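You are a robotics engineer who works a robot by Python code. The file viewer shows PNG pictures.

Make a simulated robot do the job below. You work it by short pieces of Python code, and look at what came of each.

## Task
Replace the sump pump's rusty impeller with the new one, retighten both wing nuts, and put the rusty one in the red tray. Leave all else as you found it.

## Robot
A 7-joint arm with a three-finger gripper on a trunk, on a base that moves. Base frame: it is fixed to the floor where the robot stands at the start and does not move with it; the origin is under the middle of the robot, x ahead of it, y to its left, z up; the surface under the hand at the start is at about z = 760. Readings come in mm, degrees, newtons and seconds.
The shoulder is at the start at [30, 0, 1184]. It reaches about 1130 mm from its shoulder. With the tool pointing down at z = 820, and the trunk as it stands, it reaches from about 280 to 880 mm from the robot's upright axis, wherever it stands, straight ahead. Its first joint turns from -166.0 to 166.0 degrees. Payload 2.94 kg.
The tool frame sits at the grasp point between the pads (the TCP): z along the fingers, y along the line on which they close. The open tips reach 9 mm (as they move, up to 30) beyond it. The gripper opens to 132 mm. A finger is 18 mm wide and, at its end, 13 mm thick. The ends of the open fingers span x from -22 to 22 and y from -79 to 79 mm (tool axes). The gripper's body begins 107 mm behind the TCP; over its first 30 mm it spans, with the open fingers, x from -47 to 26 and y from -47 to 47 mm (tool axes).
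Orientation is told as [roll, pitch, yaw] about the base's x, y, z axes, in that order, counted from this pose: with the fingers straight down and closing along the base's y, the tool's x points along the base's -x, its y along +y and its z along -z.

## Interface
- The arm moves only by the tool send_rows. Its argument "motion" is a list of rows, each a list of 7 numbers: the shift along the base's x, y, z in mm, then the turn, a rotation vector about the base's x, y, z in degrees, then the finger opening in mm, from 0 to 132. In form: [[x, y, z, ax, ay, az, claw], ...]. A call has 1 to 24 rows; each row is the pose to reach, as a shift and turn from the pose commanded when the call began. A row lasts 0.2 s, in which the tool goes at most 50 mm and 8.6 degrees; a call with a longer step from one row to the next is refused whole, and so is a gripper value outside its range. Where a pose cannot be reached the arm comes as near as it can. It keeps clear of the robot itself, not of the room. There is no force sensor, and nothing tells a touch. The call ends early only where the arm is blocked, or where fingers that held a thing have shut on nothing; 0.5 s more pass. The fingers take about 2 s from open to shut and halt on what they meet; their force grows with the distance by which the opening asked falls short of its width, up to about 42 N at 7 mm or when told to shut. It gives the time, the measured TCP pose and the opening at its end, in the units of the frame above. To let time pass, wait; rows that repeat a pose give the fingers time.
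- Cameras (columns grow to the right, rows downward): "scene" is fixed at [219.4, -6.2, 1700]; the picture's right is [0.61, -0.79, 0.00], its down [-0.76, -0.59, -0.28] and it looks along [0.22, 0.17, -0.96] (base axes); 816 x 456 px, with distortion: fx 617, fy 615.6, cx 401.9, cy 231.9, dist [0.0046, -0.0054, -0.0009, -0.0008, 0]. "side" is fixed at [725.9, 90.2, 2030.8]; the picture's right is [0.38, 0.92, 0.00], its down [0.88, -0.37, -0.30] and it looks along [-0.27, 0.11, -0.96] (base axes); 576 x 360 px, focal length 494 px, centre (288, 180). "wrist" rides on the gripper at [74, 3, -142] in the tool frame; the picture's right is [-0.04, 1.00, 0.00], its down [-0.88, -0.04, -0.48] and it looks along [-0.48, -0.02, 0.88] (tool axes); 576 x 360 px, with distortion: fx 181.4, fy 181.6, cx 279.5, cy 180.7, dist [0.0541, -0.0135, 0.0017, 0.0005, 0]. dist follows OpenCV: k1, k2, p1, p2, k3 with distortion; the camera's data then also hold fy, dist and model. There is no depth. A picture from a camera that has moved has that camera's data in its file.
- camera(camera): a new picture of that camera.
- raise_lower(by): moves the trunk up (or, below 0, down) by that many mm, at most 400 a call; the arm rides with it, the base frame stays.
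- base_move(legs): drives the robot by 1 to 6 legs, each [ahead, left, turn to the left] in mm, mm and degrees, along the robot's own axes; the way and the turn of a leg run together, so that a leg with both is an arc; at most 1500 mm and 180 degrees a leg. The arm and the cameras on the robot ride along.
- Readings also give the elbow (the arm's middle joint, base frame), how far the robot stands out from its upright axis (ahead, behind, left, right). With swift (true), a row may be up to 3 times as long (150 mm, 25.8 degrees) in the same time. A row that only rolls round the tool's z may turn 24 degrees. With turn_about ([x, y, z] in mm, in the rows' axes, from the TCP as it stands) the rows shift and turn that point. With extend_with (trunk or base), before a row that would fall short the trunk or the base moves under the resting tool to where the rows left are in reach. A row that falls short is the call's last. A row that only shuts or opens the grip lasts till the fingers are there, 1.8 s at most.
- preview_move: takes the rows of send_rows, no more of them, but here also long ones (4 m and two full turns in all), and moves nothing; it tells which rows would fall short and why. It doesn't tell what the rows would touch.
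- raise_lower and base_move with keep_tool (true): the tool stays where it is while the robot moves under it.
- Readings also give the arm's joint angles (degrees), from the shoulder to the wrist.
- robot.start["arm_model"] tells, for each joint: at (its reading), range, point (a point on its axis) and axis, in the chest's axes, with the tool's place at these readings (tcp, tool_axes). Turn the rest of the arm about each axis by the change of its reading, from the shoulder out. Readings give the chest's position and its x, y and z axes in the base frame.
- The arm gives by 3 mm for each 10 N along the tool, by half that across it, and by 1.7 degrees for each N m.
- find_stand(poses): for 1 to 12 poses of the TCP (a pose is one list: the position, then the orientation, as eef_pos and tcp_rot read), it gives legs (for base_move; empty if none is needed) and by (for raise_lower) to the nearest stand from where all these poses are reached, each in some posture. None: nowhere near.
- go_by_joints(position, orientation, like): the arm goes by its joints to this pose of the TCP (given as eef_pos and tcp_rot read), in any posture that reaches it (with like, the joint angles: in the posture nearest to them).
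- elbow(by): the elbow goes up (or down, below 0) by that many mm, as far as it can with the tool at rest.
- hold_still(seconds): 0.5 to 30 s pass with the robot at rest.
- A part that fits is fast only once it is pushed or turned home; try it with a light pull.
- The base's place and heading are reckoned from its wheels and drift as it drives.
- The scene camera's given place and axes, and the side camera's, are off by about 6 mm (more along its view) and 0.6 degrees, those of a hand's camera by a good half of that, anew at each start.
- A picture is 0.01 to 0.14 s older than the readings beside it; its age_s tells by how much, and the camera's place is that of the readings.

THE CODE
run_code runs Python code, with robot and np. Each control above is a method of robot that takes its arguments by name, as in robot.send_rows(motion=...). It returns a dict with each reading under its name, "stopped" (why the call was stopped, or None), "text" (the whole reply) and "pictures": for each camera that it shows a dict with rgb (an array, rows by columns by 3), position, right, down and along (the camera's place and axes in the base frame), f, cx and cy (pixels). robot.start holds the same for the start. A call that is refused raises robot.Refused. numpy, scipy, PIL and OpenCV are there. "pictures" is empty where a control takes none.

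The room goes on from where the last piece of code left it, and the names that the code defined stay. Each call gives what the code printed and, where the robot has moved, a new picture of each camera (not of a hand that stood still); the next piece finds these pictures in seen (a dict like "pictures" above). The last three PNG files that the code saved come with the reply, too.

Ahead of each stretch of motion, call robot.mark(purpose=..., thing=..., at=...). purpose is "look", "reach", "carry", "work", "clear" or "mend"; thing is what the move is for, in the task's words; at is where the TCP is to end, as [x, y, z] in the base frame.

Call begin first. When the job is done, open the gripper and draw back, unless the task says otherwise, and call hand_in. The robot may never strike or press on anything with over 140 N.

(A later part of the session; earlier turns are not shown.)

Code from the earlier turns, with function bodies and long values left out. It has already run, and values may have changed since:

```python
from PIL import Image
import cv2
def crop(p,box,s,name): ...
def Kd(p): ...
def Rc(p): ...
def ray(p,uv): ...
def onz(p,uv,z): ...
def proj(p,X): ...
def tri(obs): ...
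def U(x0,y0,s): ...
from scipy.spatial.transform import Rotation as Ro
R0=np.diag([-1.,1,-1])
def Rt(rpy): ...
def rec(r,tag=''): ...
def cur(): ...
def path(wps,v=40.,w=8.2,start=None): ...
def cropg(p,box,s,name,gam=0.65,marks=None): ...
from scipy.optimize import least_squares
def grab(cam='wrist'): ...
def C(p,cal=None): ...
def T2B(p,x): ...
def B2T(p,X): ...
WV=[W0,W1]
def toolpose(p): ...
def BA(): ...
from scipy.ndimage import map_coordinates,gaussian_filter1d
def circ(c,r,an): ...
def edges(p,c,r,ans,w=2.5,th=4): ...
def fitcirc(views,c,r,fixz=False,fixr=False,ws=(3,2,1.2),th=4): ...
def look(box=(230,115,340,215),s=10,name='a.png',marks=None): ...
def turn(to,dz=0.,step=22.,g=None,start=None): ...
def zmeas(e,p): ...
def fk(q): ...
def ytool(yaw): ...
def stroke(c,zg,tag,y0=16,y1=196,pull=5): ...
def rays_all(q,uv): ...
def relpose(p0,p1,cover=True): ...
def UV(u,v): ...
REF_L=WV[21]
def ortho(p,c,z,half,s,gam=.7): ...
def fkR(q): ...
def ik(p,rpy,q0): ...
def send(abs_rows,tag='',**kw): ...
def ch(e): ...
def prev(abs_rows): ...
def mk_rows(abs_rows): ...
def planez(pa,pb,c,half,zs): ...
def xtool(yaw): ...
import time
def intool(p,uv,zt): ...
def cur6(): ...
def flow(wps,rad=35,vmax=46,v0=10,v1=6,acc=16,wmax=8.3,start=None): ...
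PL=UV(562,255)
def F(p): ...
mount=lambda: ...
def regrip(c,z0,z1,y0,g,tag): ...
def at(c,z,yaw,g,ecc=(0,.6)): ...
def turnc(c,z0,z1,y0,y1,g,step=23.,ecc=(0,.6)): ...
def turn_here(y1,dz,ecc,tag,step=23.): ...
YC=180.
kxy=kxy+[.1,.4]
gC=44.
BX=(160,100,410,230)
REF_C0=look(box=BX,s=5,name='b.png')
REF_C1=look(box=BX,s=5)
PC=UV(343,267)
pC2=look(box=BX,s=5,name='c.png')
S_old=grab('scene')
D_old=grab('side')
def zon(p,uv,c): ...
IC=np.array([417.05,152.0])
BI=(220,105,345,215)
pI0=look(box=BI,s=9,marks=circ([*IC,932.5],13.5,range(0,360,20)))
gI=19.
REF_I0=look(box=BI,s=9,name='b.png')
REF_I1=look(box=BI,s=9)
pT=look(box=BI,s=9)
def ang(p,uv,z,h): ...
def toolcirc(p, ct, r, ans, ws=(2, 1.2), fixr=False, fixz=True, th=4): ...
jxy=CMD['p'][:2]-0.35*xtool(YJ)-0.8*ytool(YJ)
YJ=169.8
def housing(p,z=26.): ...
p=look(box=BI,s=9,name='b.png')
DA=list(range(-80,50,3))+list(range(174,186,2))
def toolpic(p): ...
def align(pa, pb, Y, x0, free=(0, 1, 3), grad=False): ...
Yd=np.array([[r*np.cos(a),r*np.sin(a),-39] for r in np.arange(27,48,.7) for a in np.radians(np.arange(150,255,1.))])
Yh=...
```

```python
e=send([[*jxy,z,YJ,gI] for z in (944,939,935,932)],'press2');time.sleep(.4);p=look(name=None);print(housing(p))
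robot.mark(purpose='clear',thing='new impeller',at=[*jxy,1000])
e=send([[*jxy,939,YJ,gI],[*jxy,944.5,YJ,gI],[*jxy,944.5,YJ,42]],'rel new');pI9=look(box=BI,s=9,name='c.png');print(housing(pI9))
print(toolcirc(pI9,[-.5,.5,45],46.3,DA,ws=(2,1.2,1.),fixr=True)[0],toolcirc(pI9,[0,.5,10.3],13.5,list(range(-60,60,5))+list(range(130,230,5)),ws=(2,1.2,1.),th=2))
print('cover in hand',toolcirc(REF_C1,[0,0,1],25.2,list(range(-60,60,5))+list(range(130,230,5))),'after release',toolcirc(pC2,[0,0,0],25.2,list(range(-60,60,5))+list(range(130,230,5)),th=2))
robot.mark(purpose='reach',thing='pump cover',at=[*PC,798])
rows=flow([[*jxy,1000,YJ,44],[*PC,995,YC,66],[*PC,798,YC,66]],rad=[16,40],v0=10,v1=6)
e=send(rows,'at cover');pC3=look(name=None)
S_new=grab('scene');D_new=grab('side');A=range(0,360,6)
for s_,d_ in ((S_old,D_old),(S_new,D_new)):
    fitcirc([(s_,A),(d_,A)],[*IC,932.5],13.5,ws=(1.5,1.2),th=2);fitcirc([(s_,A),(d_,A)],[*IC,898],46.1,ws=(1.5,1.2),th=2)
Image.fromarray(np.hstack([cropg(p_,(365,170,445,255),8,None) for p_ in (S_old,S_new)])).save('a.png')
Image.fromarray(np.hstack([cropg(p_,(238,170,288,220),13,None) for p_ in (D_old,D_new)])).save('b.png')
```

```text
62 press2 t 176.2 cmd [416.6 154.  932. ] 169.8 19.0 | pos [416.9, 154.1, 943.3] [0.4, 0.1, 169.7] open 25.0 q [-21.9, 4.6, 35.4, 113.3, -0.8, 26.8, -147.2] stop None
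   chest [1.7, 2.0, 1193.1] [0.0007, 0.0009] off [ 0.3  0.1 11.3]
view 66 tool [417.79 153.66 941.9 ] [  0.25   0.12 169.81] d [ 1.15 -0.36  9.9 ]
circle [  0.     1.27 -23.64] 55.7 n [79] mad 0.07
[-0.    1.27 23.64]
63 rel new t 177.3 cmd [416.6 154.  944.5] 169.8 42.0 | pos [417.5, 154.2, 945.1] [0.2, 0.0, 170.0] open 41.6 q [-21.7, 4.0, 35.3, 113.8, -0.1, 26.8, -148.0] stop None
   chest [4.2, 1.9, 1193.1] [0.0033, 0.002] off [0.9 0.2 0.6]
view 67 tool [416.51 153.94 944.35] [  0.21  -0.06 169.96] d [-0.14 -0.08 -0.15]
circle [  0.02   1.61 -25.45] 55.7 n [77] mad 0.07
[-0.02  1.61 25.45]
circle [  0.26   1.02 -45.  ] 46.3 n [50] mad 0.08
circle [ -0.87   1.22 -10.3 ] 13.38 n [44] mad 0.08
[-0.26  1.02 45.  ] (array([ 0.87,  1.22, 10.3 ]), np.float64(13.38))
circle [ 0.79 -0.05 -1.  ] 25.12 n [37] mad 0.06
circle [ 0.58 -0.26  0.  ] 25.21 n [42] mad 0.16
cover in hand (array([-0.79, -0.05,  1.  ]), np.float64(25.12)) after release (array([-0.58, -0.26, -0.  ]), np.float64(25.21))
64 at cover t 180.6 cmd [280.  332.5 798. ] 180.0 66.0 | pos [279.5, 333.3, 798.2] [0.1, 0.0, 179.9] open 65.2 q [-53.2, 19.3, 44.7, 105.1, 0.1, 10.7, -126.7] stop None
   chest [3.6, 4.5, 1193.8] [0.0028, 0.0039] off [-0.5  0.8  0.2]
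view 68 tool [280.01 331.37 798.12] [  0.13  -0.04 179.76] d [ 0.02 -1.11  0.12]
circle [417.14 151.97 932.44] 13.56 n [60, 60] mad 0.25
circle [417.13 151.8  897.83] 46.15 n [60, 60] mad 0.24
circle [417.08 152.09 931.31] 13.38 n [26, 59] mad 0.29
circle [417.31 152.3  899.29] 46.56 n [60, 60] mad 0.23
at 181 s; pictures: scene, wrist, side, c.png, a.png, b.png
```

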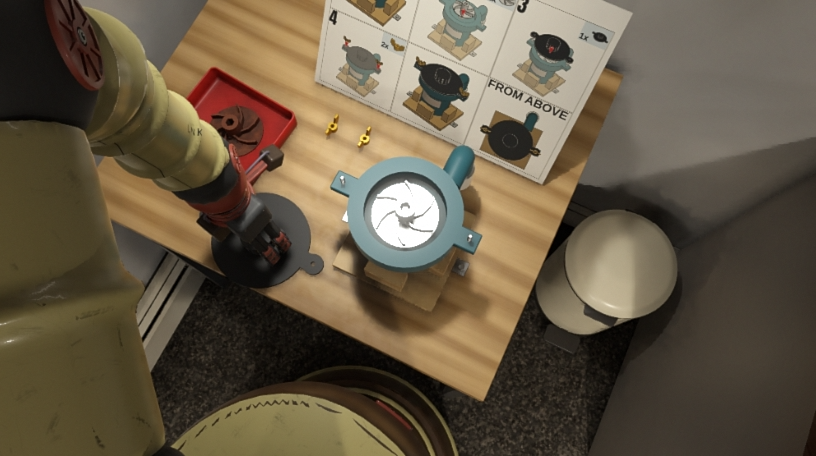

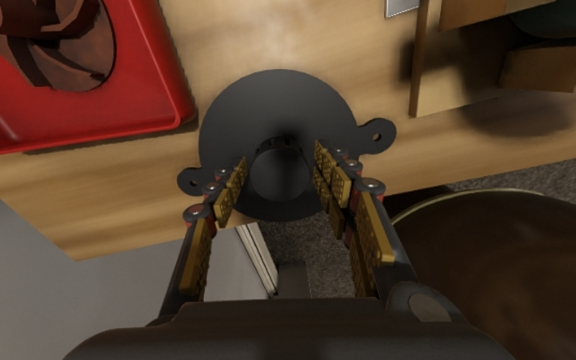

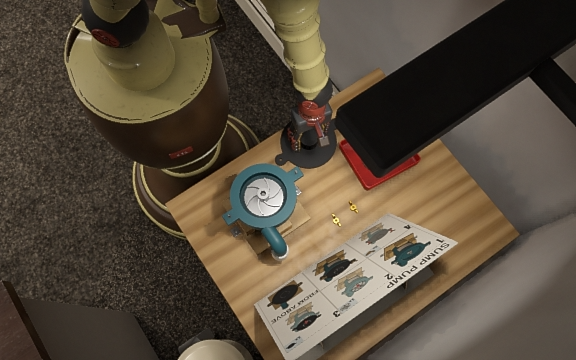

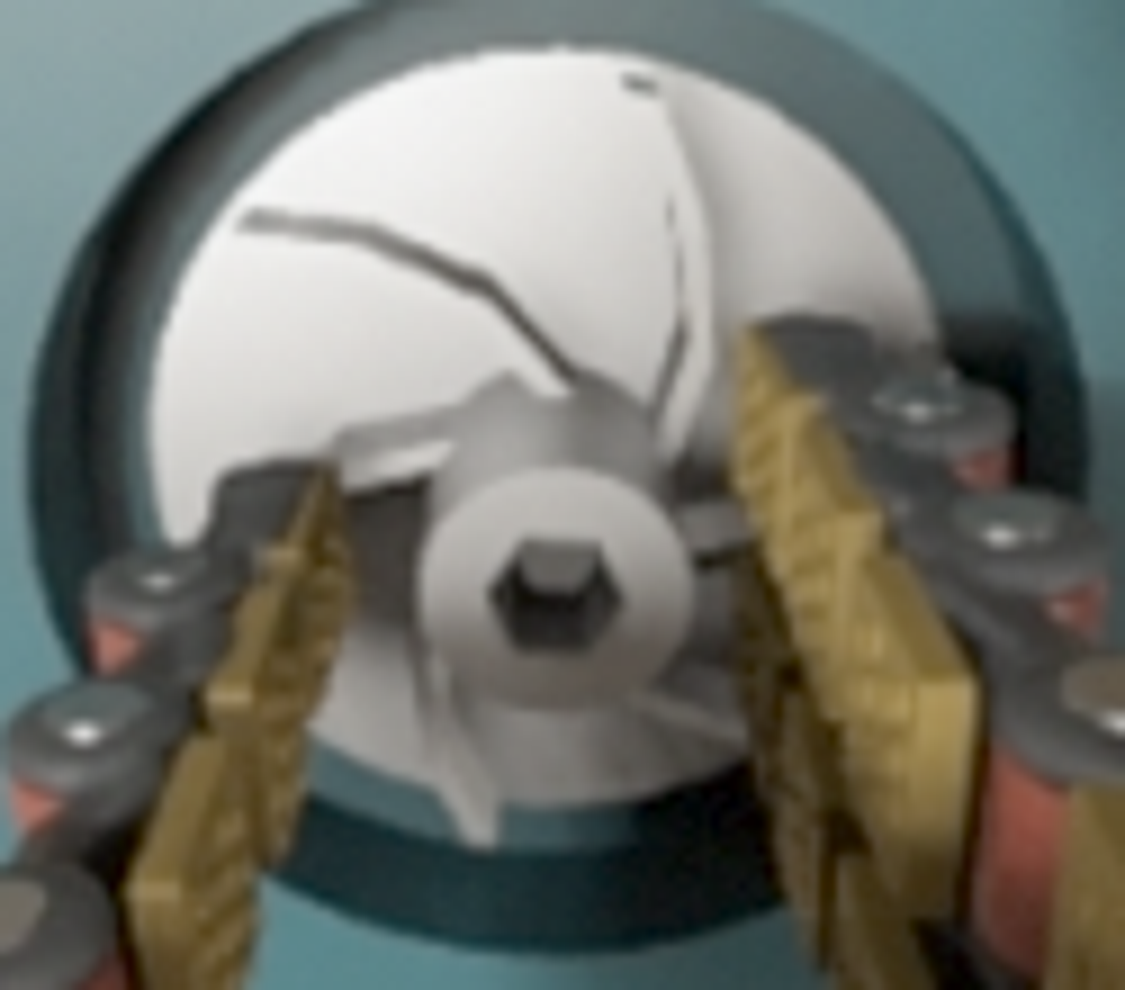

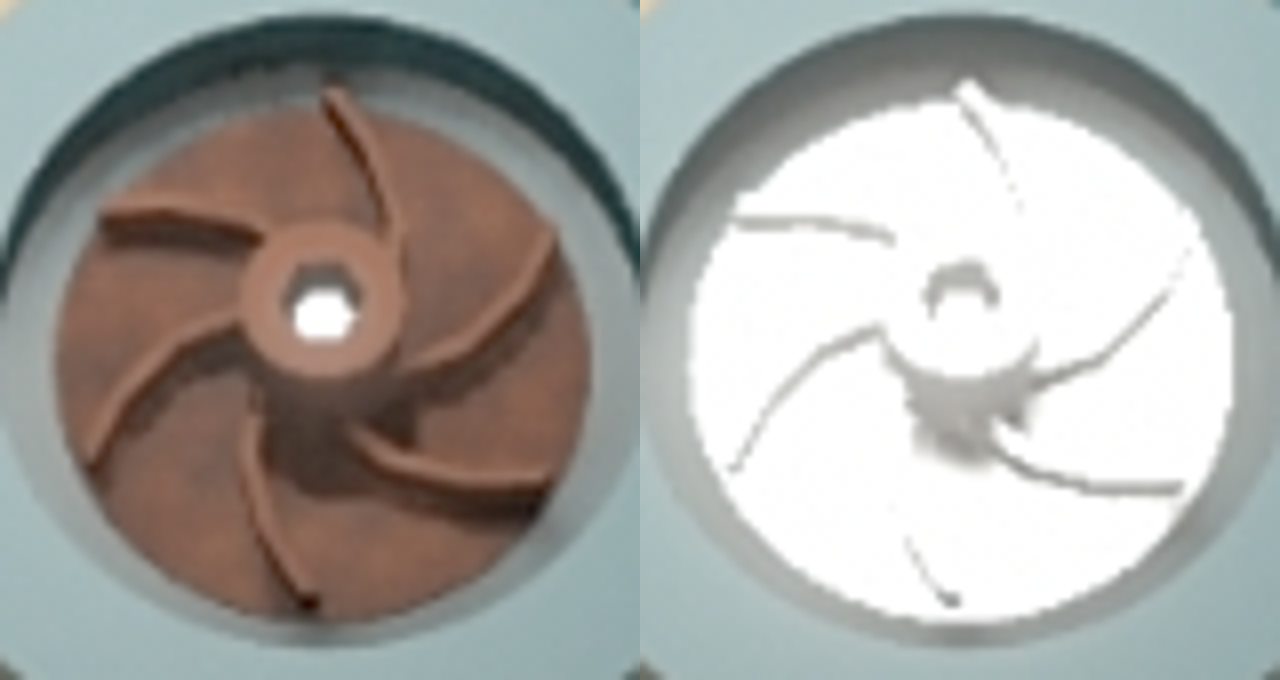

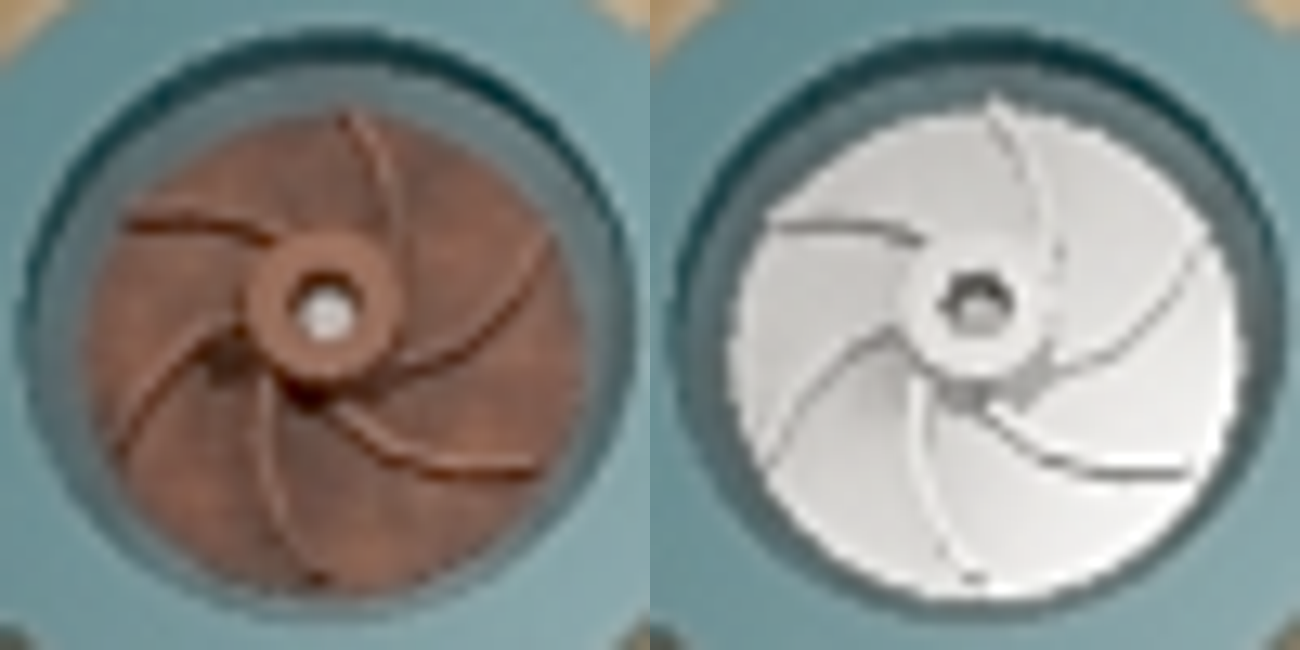

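```python
HA=list(range(-60,60,5))+list(range(130,230,5))
for i in (54,55,63,64,65,66,67):
    h=housing(WV[i]);c,r=toolcirc(WV[i],[0.6,.6,10.3],13.5,HA,ws=(2,1.2,1.),th=2)
    print(i,'housing',h,'hub',c,r,'hub apparent x minus housing:',round(c[0]-h[0]-0.48*(h[2]-24.4),2))
print(toolcirc(pC3,[0,0,1.5],25.2,HA,th=2))
cropg(pC3,BX,5,'a.png')
```

```text
circle [  0.43  -0.58 -24.25] 55.7 n [77] mad 0.07
circle [  0.26  -0.64 -10.3 ] 13.57 n [44] mad 0.09
54 housing [-0.43 -0.58 24.25] hub [-0.26 -0.64 10.3 ] 13.57 hub apparent x minus housing: 0.24
circle [  0.3   1.  -24.4] 55.7 n [79] mad 0.05
circle [ -0.07   1.25 -10.3 ] 13.52 n [44] mad 0.1
55 housing [-0.3  1.  24.4] hub [ 0.07  1.25 10.3 ] 13.52 hub apparent x minus housing: 0.37
circle [  0.01   1.37 -27.05] 55.7 n [79] mad 0.07
circle [ -1.65   0.98 -10.3 ] 13.17 n [44] mad 0.07
63 housing [-0.01  1.37 27.05] hub [ 1.65  0.98 10.3 ] 13.17 hub apparent x minus housing: 0.39
circle [  0.06   1.35 -26.85] 55.7 n [79] mad 0.09
circle [ -1.64   1.03 -10.3 ] 13.2 n [43] mad 0.08
64 housing [-0.06  1.35 26.85] hub [ 1.64  1.03 10.3 ] 13.2 hub apparent x minus housing: 0.52
circle [ -0.12   1.28 -28.56] 55.7 n [79] mad 0.08
circle [ -1.61   1.08 -10.3 ] 13.23 n [43] mad 0.08
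65 housing [ 0.12  1.28 28.56] hub [ 1.61  1.08 10.3 ] 13.23 hub apparent x minus housing: -0.51
circle [  0.     1.27 -23.64] 55.7 n [79] mad 0.07
circle [  0.     1.11 -10.3 ] 13.55 n [44] mad 0.09
66 housing [-0.    1.27 23.64] hub [-0.    1.11 10.3 ] 13.55 hub apparent x minus housing: 0.36
circle [  0.02   1.61 -25.45] 55.7 n [77] mad 0.07
circle [ -0.87   1.24 -10.3 ] 13.38 n [44] mad 0.08
67 housing [-0.02  1.61 25.45] hub [ 0.87  1.24 10.3 ] 13.38 hub apparent x minus housing: 0.39
circle [ 0.04  0.12 -1.5 ] 25.5 n [43] mad 0.17
(array([-0.04,  0.12,  1.5 ]), np.float64(25.5))
at 181 s; pictures: a.png
```

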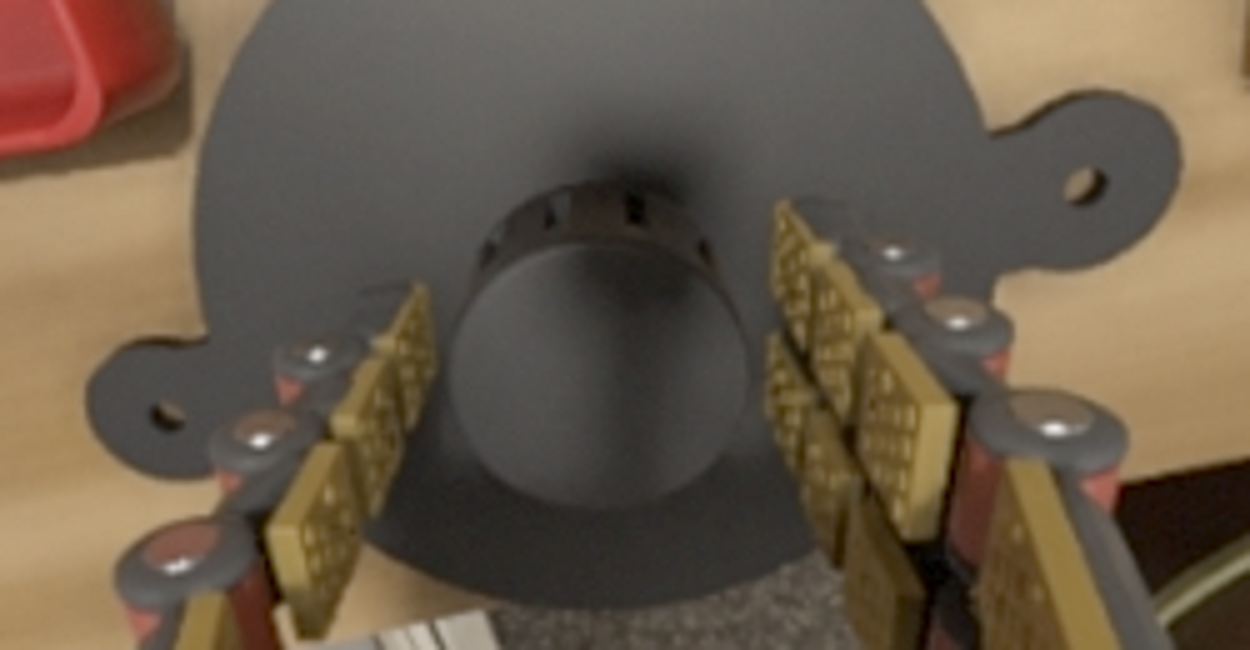

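```python
e=send([[*PC,797.5,YC,66],[*PC,797.5,YC,gC]],'grip cover2');assert 48<e['open']<53
robot.mark(purpose='carry',thing='pump cover',at=[*kxy,958])
rows=flow([[*PC,1018,YC,gC],[*kxy,1016,YC,gC],[*kxy,980,YC,gC]],rad=[35,15],vmax=44,v0=7,v1=5,acc=12)
e=send(rows,'cover above');time.sleep(.3);pC4=look(box=BX,s=5)
Image.fromarray(np.vstack([np.hstack([cropg(p_,b_,11,None) for b_ in ((170,150,225,200),(345,105,400,155))]) for p_ in (REF_C1,pC4)])).save('b.png')
Sx=grab('scene');Dx=grab('side')
Image.fromarray(np.hstack([cropg(Sx,(445,210,495,260),12,None),cropg(Dx,(215,150,315,250),6,None)])).save('c.png')
```

```text
65 grip cover2 t 182.1 cmd [280.  332.5 797.5] 180.0 44.0 | pos [280.5, 332.6, 797.2] [0.2, -0.1, 179.9] open 50.3 q [-53.1, 19.5, 44.7, 105.0, 0.2, 10.8, -127.0] stop None
   chest [3.6, 4.5, 1193.7] [0.0028, 0.004] off [ 0.5  0.1 -0.3]
66 cover above t 185.8 cmd [416.7 152.5 980. ] 180.0 44.0 | pos [415.7, 152.5, 979.7] [0.2, -0.1, 179.9] open 50.3 q [-21.6, 0.1, 33.9, 114.4, -0.2, 31.6, -158.0] stop None
   chest [3.8, 1.6, 1193.2] [0.0035, 0.0019] off [-1.   0.  -0.3]
view 69 tool [416.06 151.78 979.97] [  0.14  -0.23 179.81] d [-0.64 -0.72 -0.03]
at 186 s; pictures: scene, wrist, side, a.png, b.png, c.png
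```

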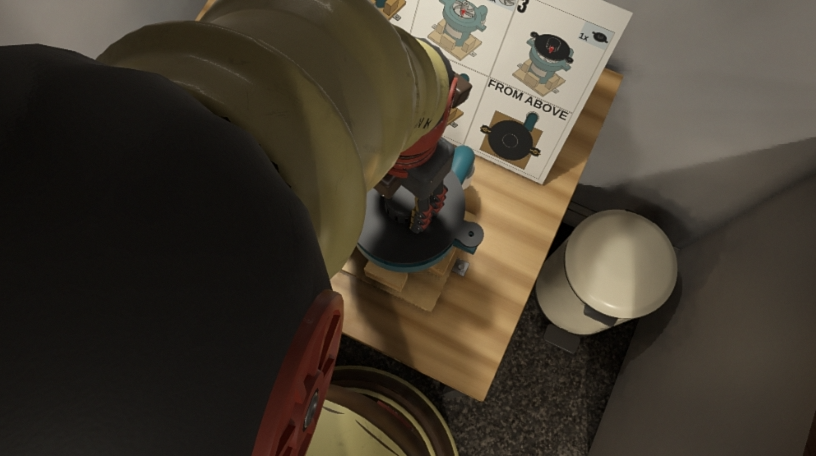

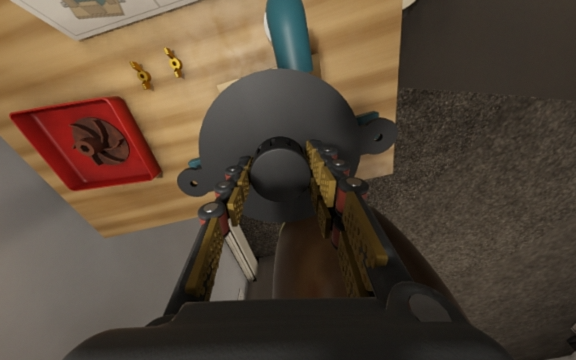

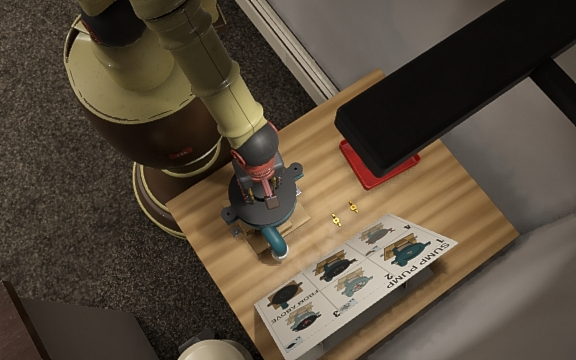

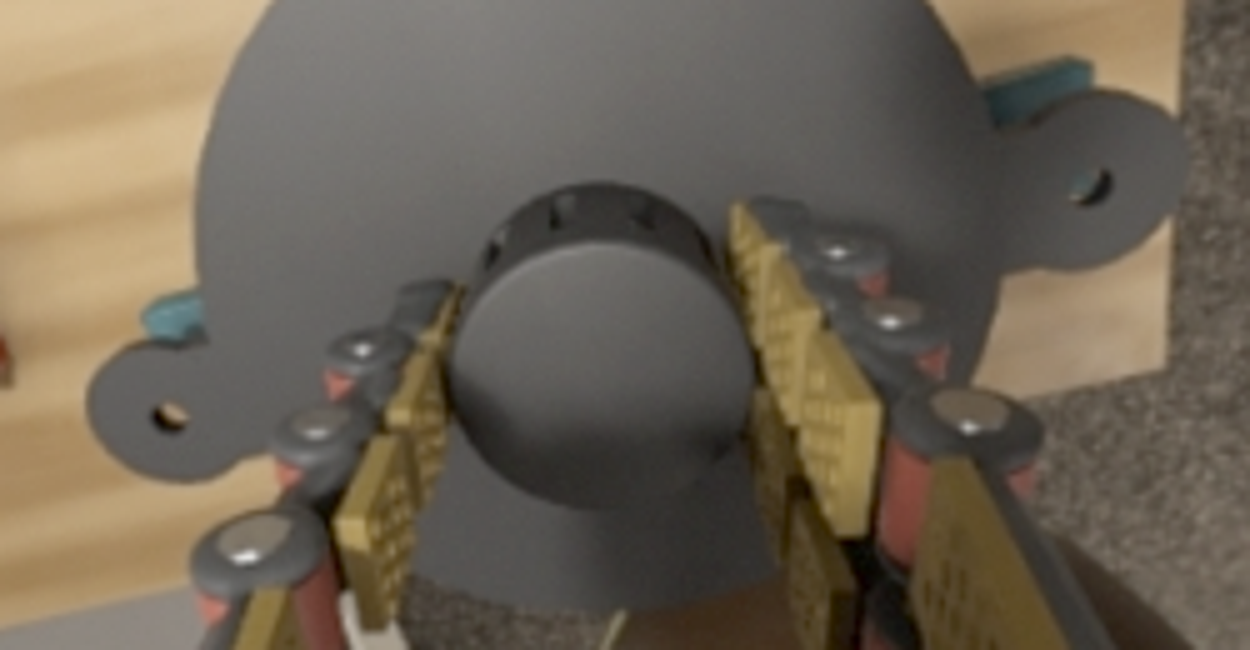

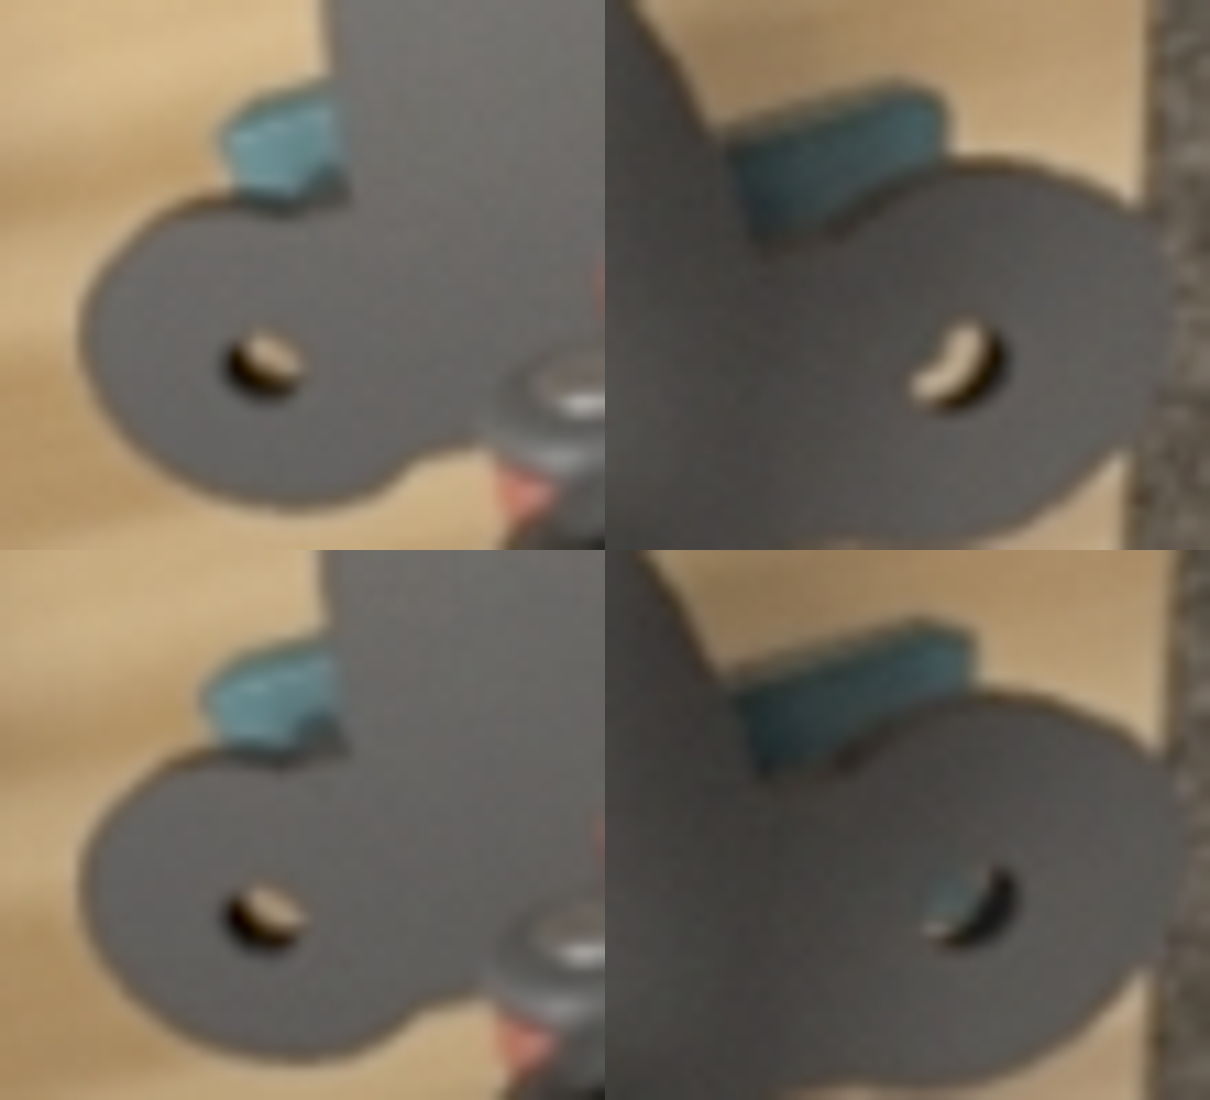

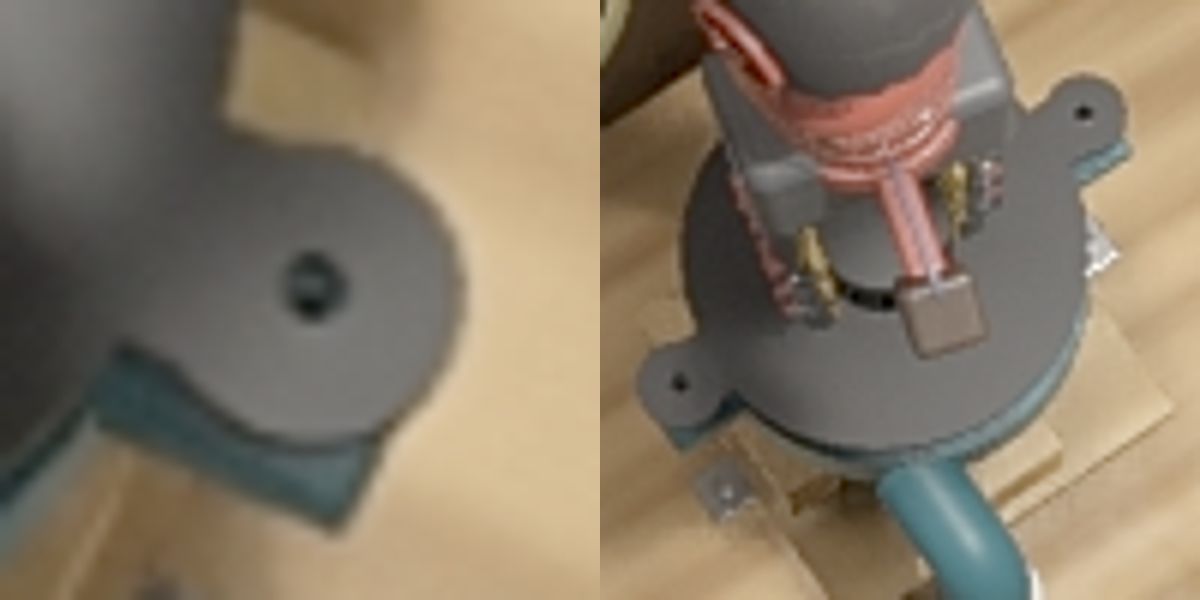

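```python
uL=U(170,150,11);uR=U(345,105,11)
def ears(p,zh,zc,cL,cR,hL,hR):
    out=[intool(p,uL(*cL),zh),intool(p,uR(*cR),zh),intool(p,uL(*hL),zc),intool(p,uR(*hR),zc)]
    print(np.array(out).round(2).tolist(),np.linalg.norm(out[0]-out[1]).round(2),np.linalg.norm(out[2]-out[3]).round(2));return np.array(out)
a_=ears(REF_C1,65.3,33.6,(220,128),(338,100),(262,367),(355,366))
b_=ears(pC4,61.4,32.8,(200,142),(367,88),(263,368),(367,357))
print((b_-a_).round(2))
for p_,zc in ((REF_C0,33.6),(REF_C1,33.6),(pC4,32.8)):
    print(toolcirc(p_,[a_[2,0],a_[2,1],zc],15.5,range(165,300,4),ws=(2,1.2),fixr=True)[0],toolcirc(p_,[a_[3,0],a_[3,1],zc],15.5,list(range(10,60,4))+list(range(125,185,4)),ws=(2,1.2),fixr=True)[0])
```

```text
[[-8.64, -105.99, 65.3], [34.44, 99.83, 65.3], [-20.42, -91.81, 33.6], [18.95, 90.35, 33.6]] 210.28 186.36
[[-8.55, -106.36, 61.4], [36.06, 100.27, 61.4], [-20.1, -91.29, 32.8], [19.92, 90.73, 32.8]] 211.39 186.36
[[ 0.09 -0.36 -3.9 ]
 [ 1.62  0.45 -3.9 ]
 [ 0.32  0.52 -0.8 ]
 [ 0.97  0.38 -0.8 ]]
circle [ 21.64 -92.99 -33.6 ] 15.5 n [34] mad 0.14
circle [-18.38  92.14 -33.6 ] 15.5 n [28] mad 0.21
[-21.64 -92.99  33.6 ] [18.38 92.14 33.6 ]
circle [ 21.65 -93.06 -33.6 ] 15.5 n [34] mad 0.13
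circle [-18.35  92.15 -33.6 ] 15.5 n [28] mad 0.26
[-21.65 -93.06  33.6 ] [18.35 92.15 33.6 ]
circle [ 21.44 -92.63 -32.8 ] 15.5 n [34] mad 0.16
circle [-19.59  92.07 -32.8 ] 15.5 n [28] mad 0.21
[-21.44 -92.63  32.8 ] [19.59 92.07 32.8 ]
at 186 s; pictures: none, as the robot has not moved
```

```python
k2=kxy+[.5,.25];Y2=180.15
e=send([[*k2,z,Y2,gC] for z in (978,975.5,973,970.5,968)],'cover enter');time.sleep(.3);p=look(box=BX,s=5,name='b.png')
if zmeas(e,p)<969.3:
    e=send([[*k2,z,Y2,gC] for z in (964,960,957,955)],'cover seat');time.sleep(.3);p=look(box=BX,s=5)
```

```text
67 cover enter t 187.3 cmd [417.2 152.8 968. ] 180.2 44.0 | pos [415.9, 153.4, 967.1] [0.0, 0.2, -179.8] open 50.3 q [-21.5, 1.8, 33.4, 115.1, -0.1, 29.2, -158.6] stop None
   chest [3.3, 1.5, 1193.2] [0.0031, 0.0018] off [-1.3  0.7 -0.9]
view 70 tool [415.53 151.65 967.8 ] [  -0.02    0.14 -179.85] d [-1.67 -1.1  -0.2 ]
68 cover seat t 188.4 cmd [417.2 152.8 955. ] 180.2 44.0 | pos [416.7, 152.4, 956.8] [0.1, 0.1, -180.1] open 50.3 q [-21.6, 3.0, 34.2, 114.6, -0.2, 28.0, -158.2] stop None
   chest [3.6, 1.9, 1192.7] [0.0028, 0.0016] off [-0.5 -0.3  1.8]
view 71 tool [417.52 152.74 956.71] [  0.1    0.05 180.  ] d [ 0.32 -0.01  1.71]
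at 188 s; pictures: scene, wrist, side, b.png, a.png
```

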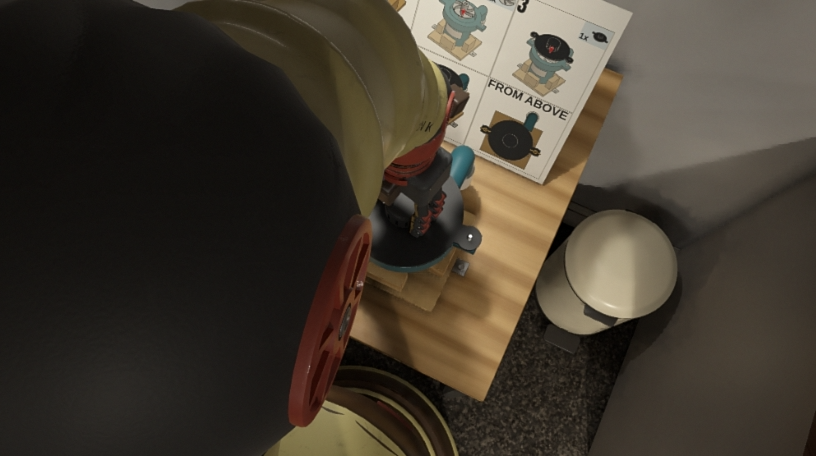

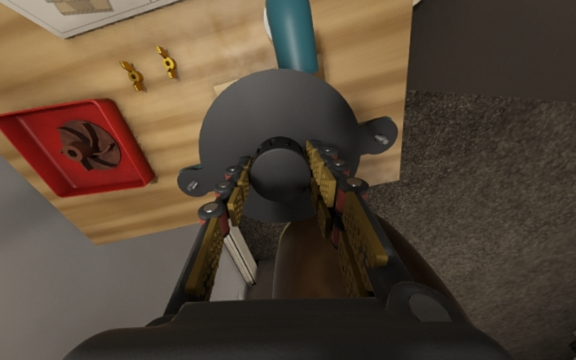

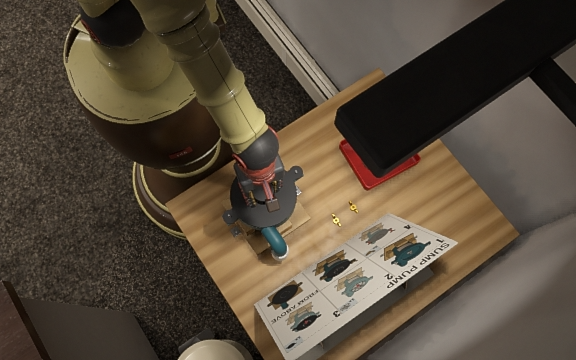

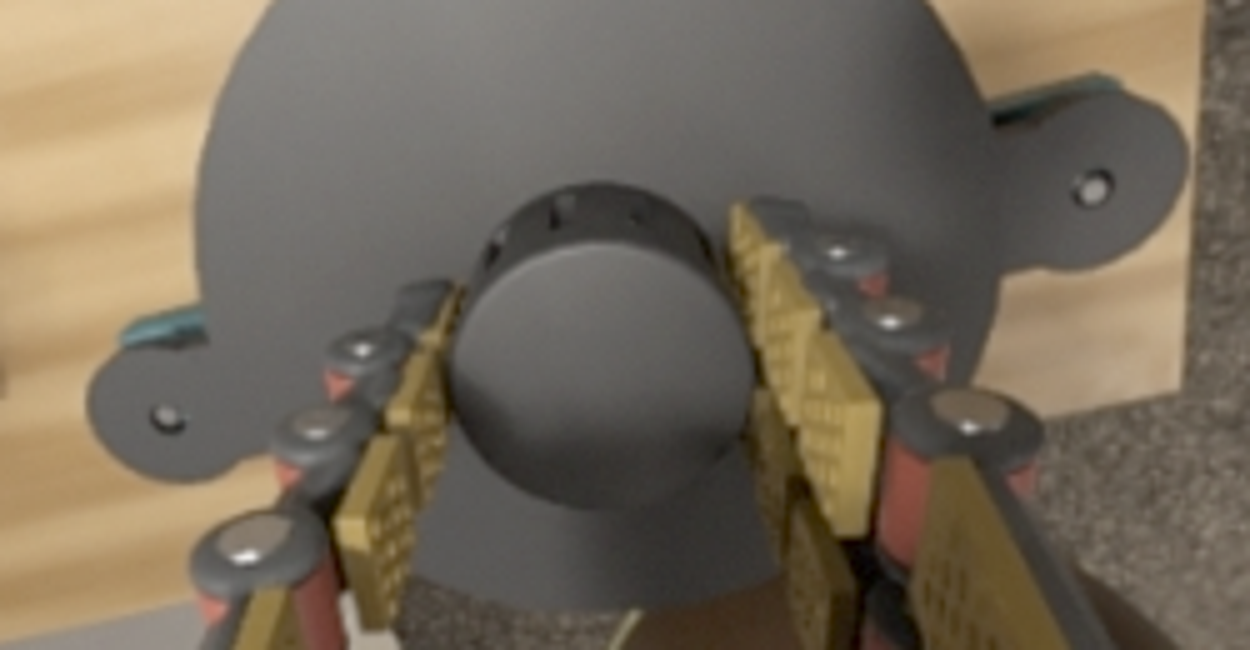

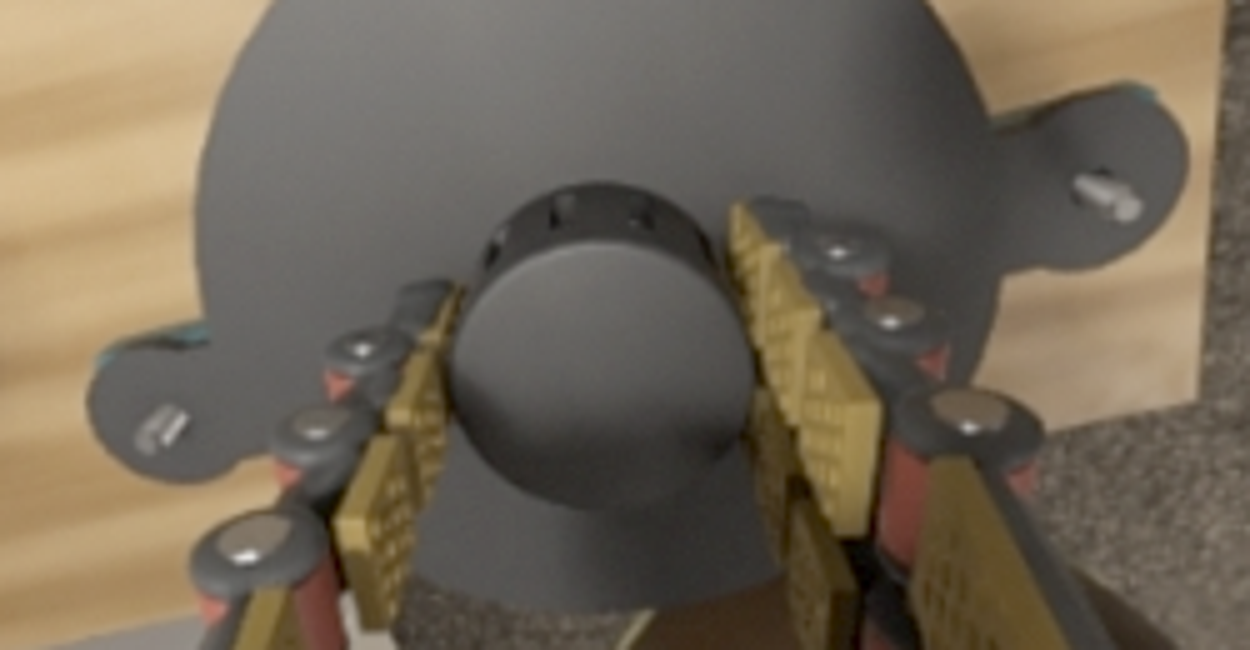

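```python
robot.mark(purpose='clear',thing='pump cover',at=[*k2,1005])
e=send([[*k2,957,Y2,gC],[*k2,957,Y2,64]],'rel cover2');pK2=look(box=BX,s=5,name='b.png')
nl=PL+0.9*ytool(12);t_=at(nl,0,192,0)[:2]
robot.mark(purpose='reach',thing='left wing nut',at=[*t_,792])
rows=flow([[*k2,992,Y2,64],[*k2,1015,Y2,64],[*t_,1005,192,28],[*t_,792.5,192,28]],rad=[3,11,50],v0=10,v1=5)
e=send(rows,'at nut L');p=look()
```

```text
69 rel cover2 t 189.9 cmd [417.2 152.8 957. ] 180.2 64.0 | pos [417.2, 151.9, 956.5] [0.1, 0.0, -180.1] open 64.0 q [-21.5, 3.0, 34.2, 114.6, -0.2, 28.1, -158.3] stop None
   chest [4.5, 3.3, 1194.0] [0.0033, 0.002] off [-0.  -0.8 -0.5]
view 72 tool [417.33 152.41 955.57] [  0.09   0.09 179.9 ] d [ 0.13 -0.34 -1.43]
70 at nut L t 193.2 cmd [496.4 367.7 792.5] 192.0 28.0 | pos [496.3, 368.3, 791.3] [0.3, -0.1, -168.2] open 27.8 q [-38.3, 37.2, 32.5, 82.5, -0.3, 27.5, -153.3] stop None
   chest [6.2, 4.4, 1193.6] [0.0047, 0.0042] off [-0.1  0.6 -1.2]
view 73 tool [497.14 369.15 791.93] [   0.16    0.04 -168.13] d [ 0.75  1.41 -0.57]
at 193 s; pictures: scene, wrist, side, b.png, a.png
```

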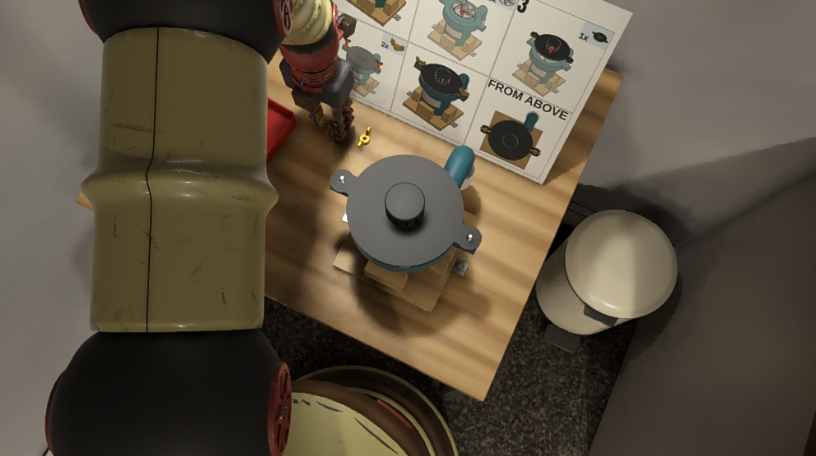

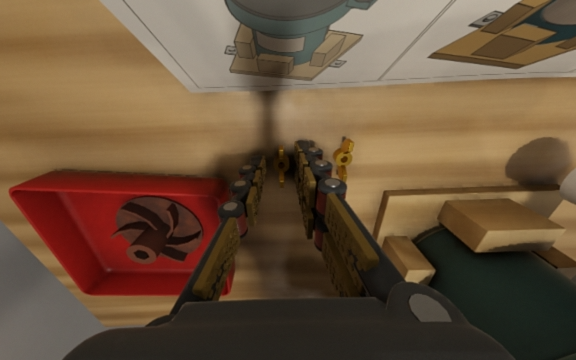

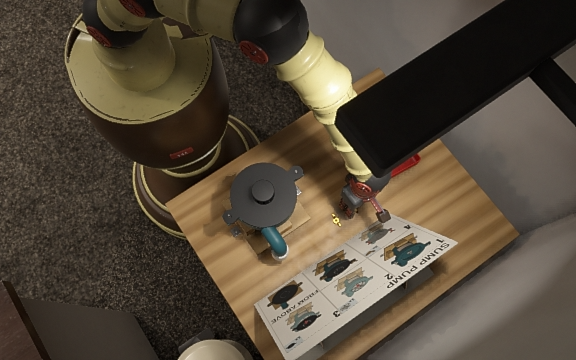

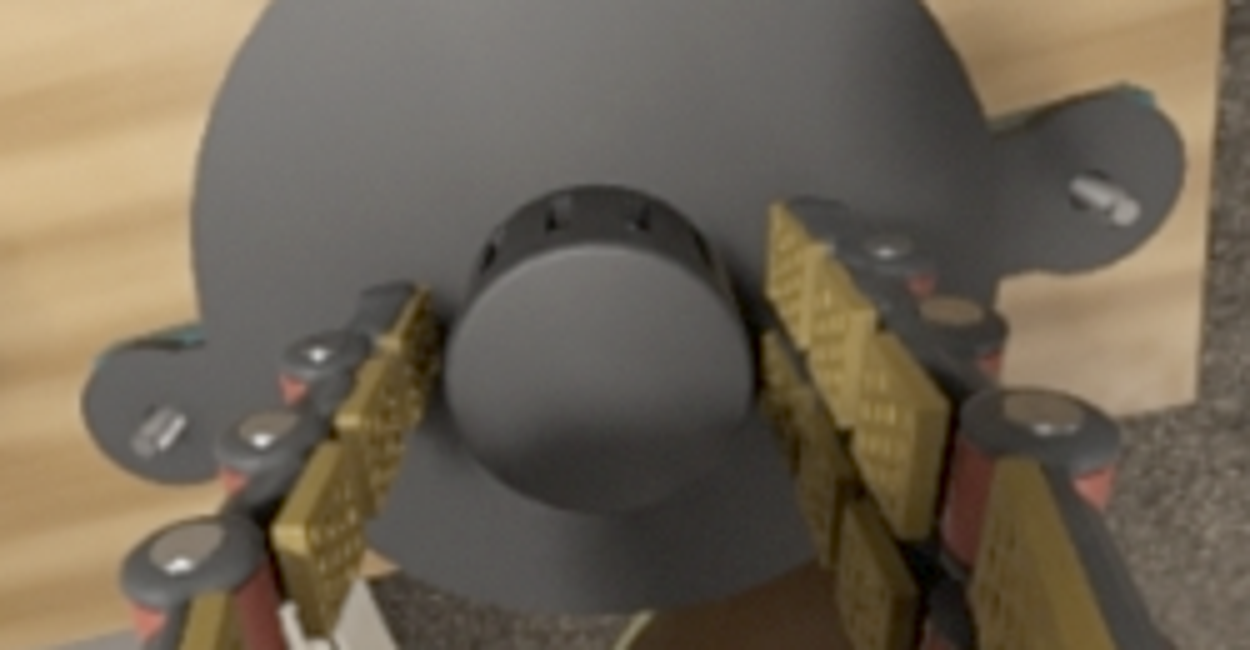

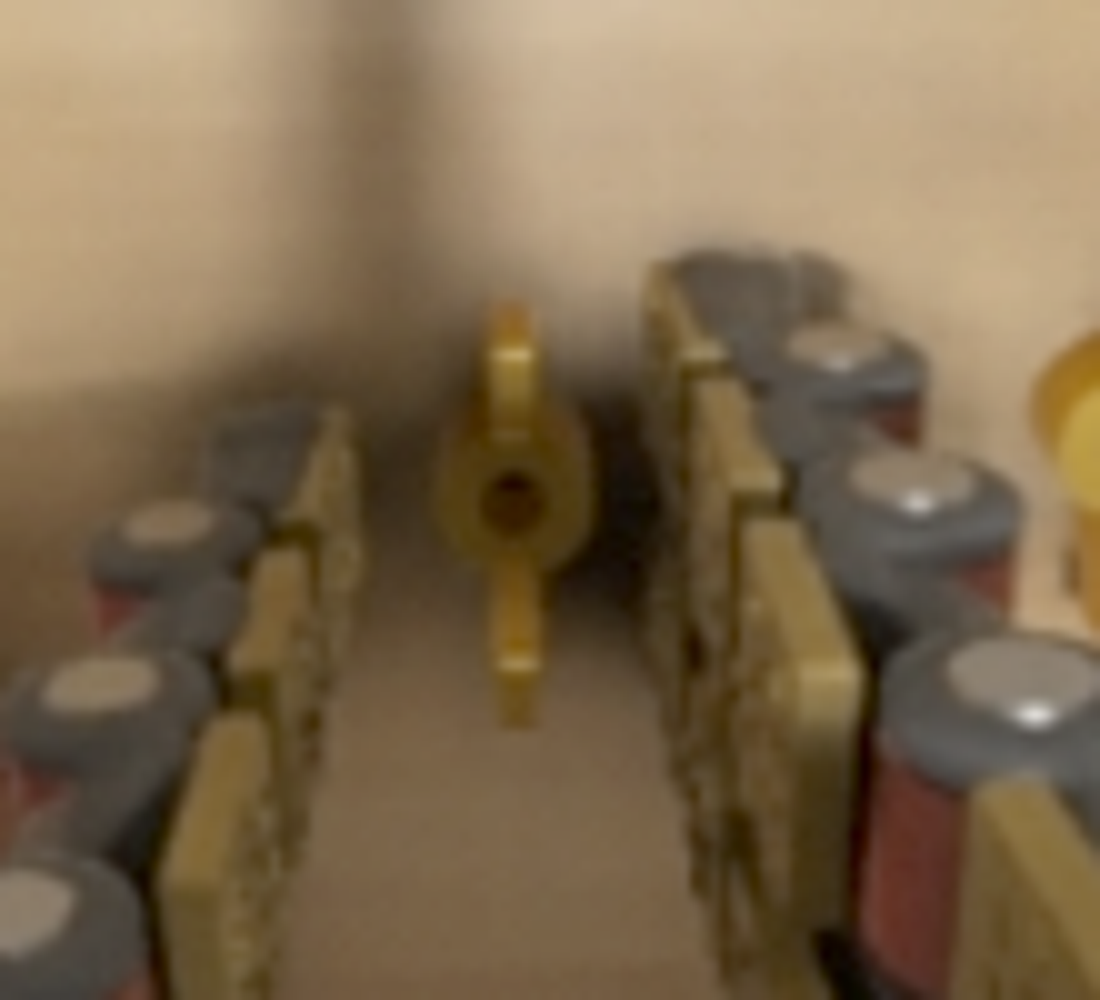

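```python
t_=t_+2.1*xtool(192)+0.5*ytool(192);g=11.5
e=send([[*t_,792.3,192,28],[*t_,792.3,192,g],[*t_,795,192,g],[*t_,801,192,g]],'pick L');p=look(name='b.png')
assert 12.5<e['open']<15
SL=np.array([397.4,243.1]);s_=at(SL-[0,.2],0,196,0)[:2]
robot.mark(purpose='carry',thing='left wing nut',at=[*s_,960])
rows=flow([[*t_,1000,192,g],[*s_,1000,196,g],[*s_,972.5,196,g]],rad=[45,13],vmax=42,v0=12,v1=4,acc=12)
e=send(rows,'L above');time.sleep(.3);pL5=look(marks=circ([*SL,936],3,range(0,360,30)))
print(relpose(REF_L,pL5).round(2))
Sx=grab('scene');cropg(Sx,(310,140,380,210),14,'c.png')
```

```text
71 pick L t 195.2 cmd [498.5 367.7 801. ] 192.0 11.5 | pos [498.1, 367.8, 799.1] [0.3, 0.0, -168.2] open 13.6 q [-38.2, 36.5, 32.3, 82.8, -0.3, 28.2, -153.4] stop None
   chest [5.8, 4.2, 1193.7] [0.0044, 0.004] off [-0.4  0.1 -1.9]
view 74 tool [498.88 366.19 800.42] [   0.21   -0.04 -168.13] d [ 0.33 -1.5  -0.58]
72 L above t 198.1 cmd [397.2 243.5 972.5] 196.0 11.5 | pos [396.6, 243.8, 972.8] [0.1, -0.4, -164.1] open 13.2 q [-33.5, 3.6, 33.6, 110.8, 0.0, 32.1, -162.5] stop None
   chest [3.5, 2.9, 1194.1] [0.0033, 0.0028] off [-0.6  0.3  0.3]
view 75 tool [397.23 242.74 971.19] [   0.02   -0.24 -163.88] d [-0.01 -0.74 -1.31]
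[-7.96 -4.49 -5.59  0.9  -5.7   1.85]
at 198 s; pictures: scene, wrist, side, b.png, a.png, c.png
```

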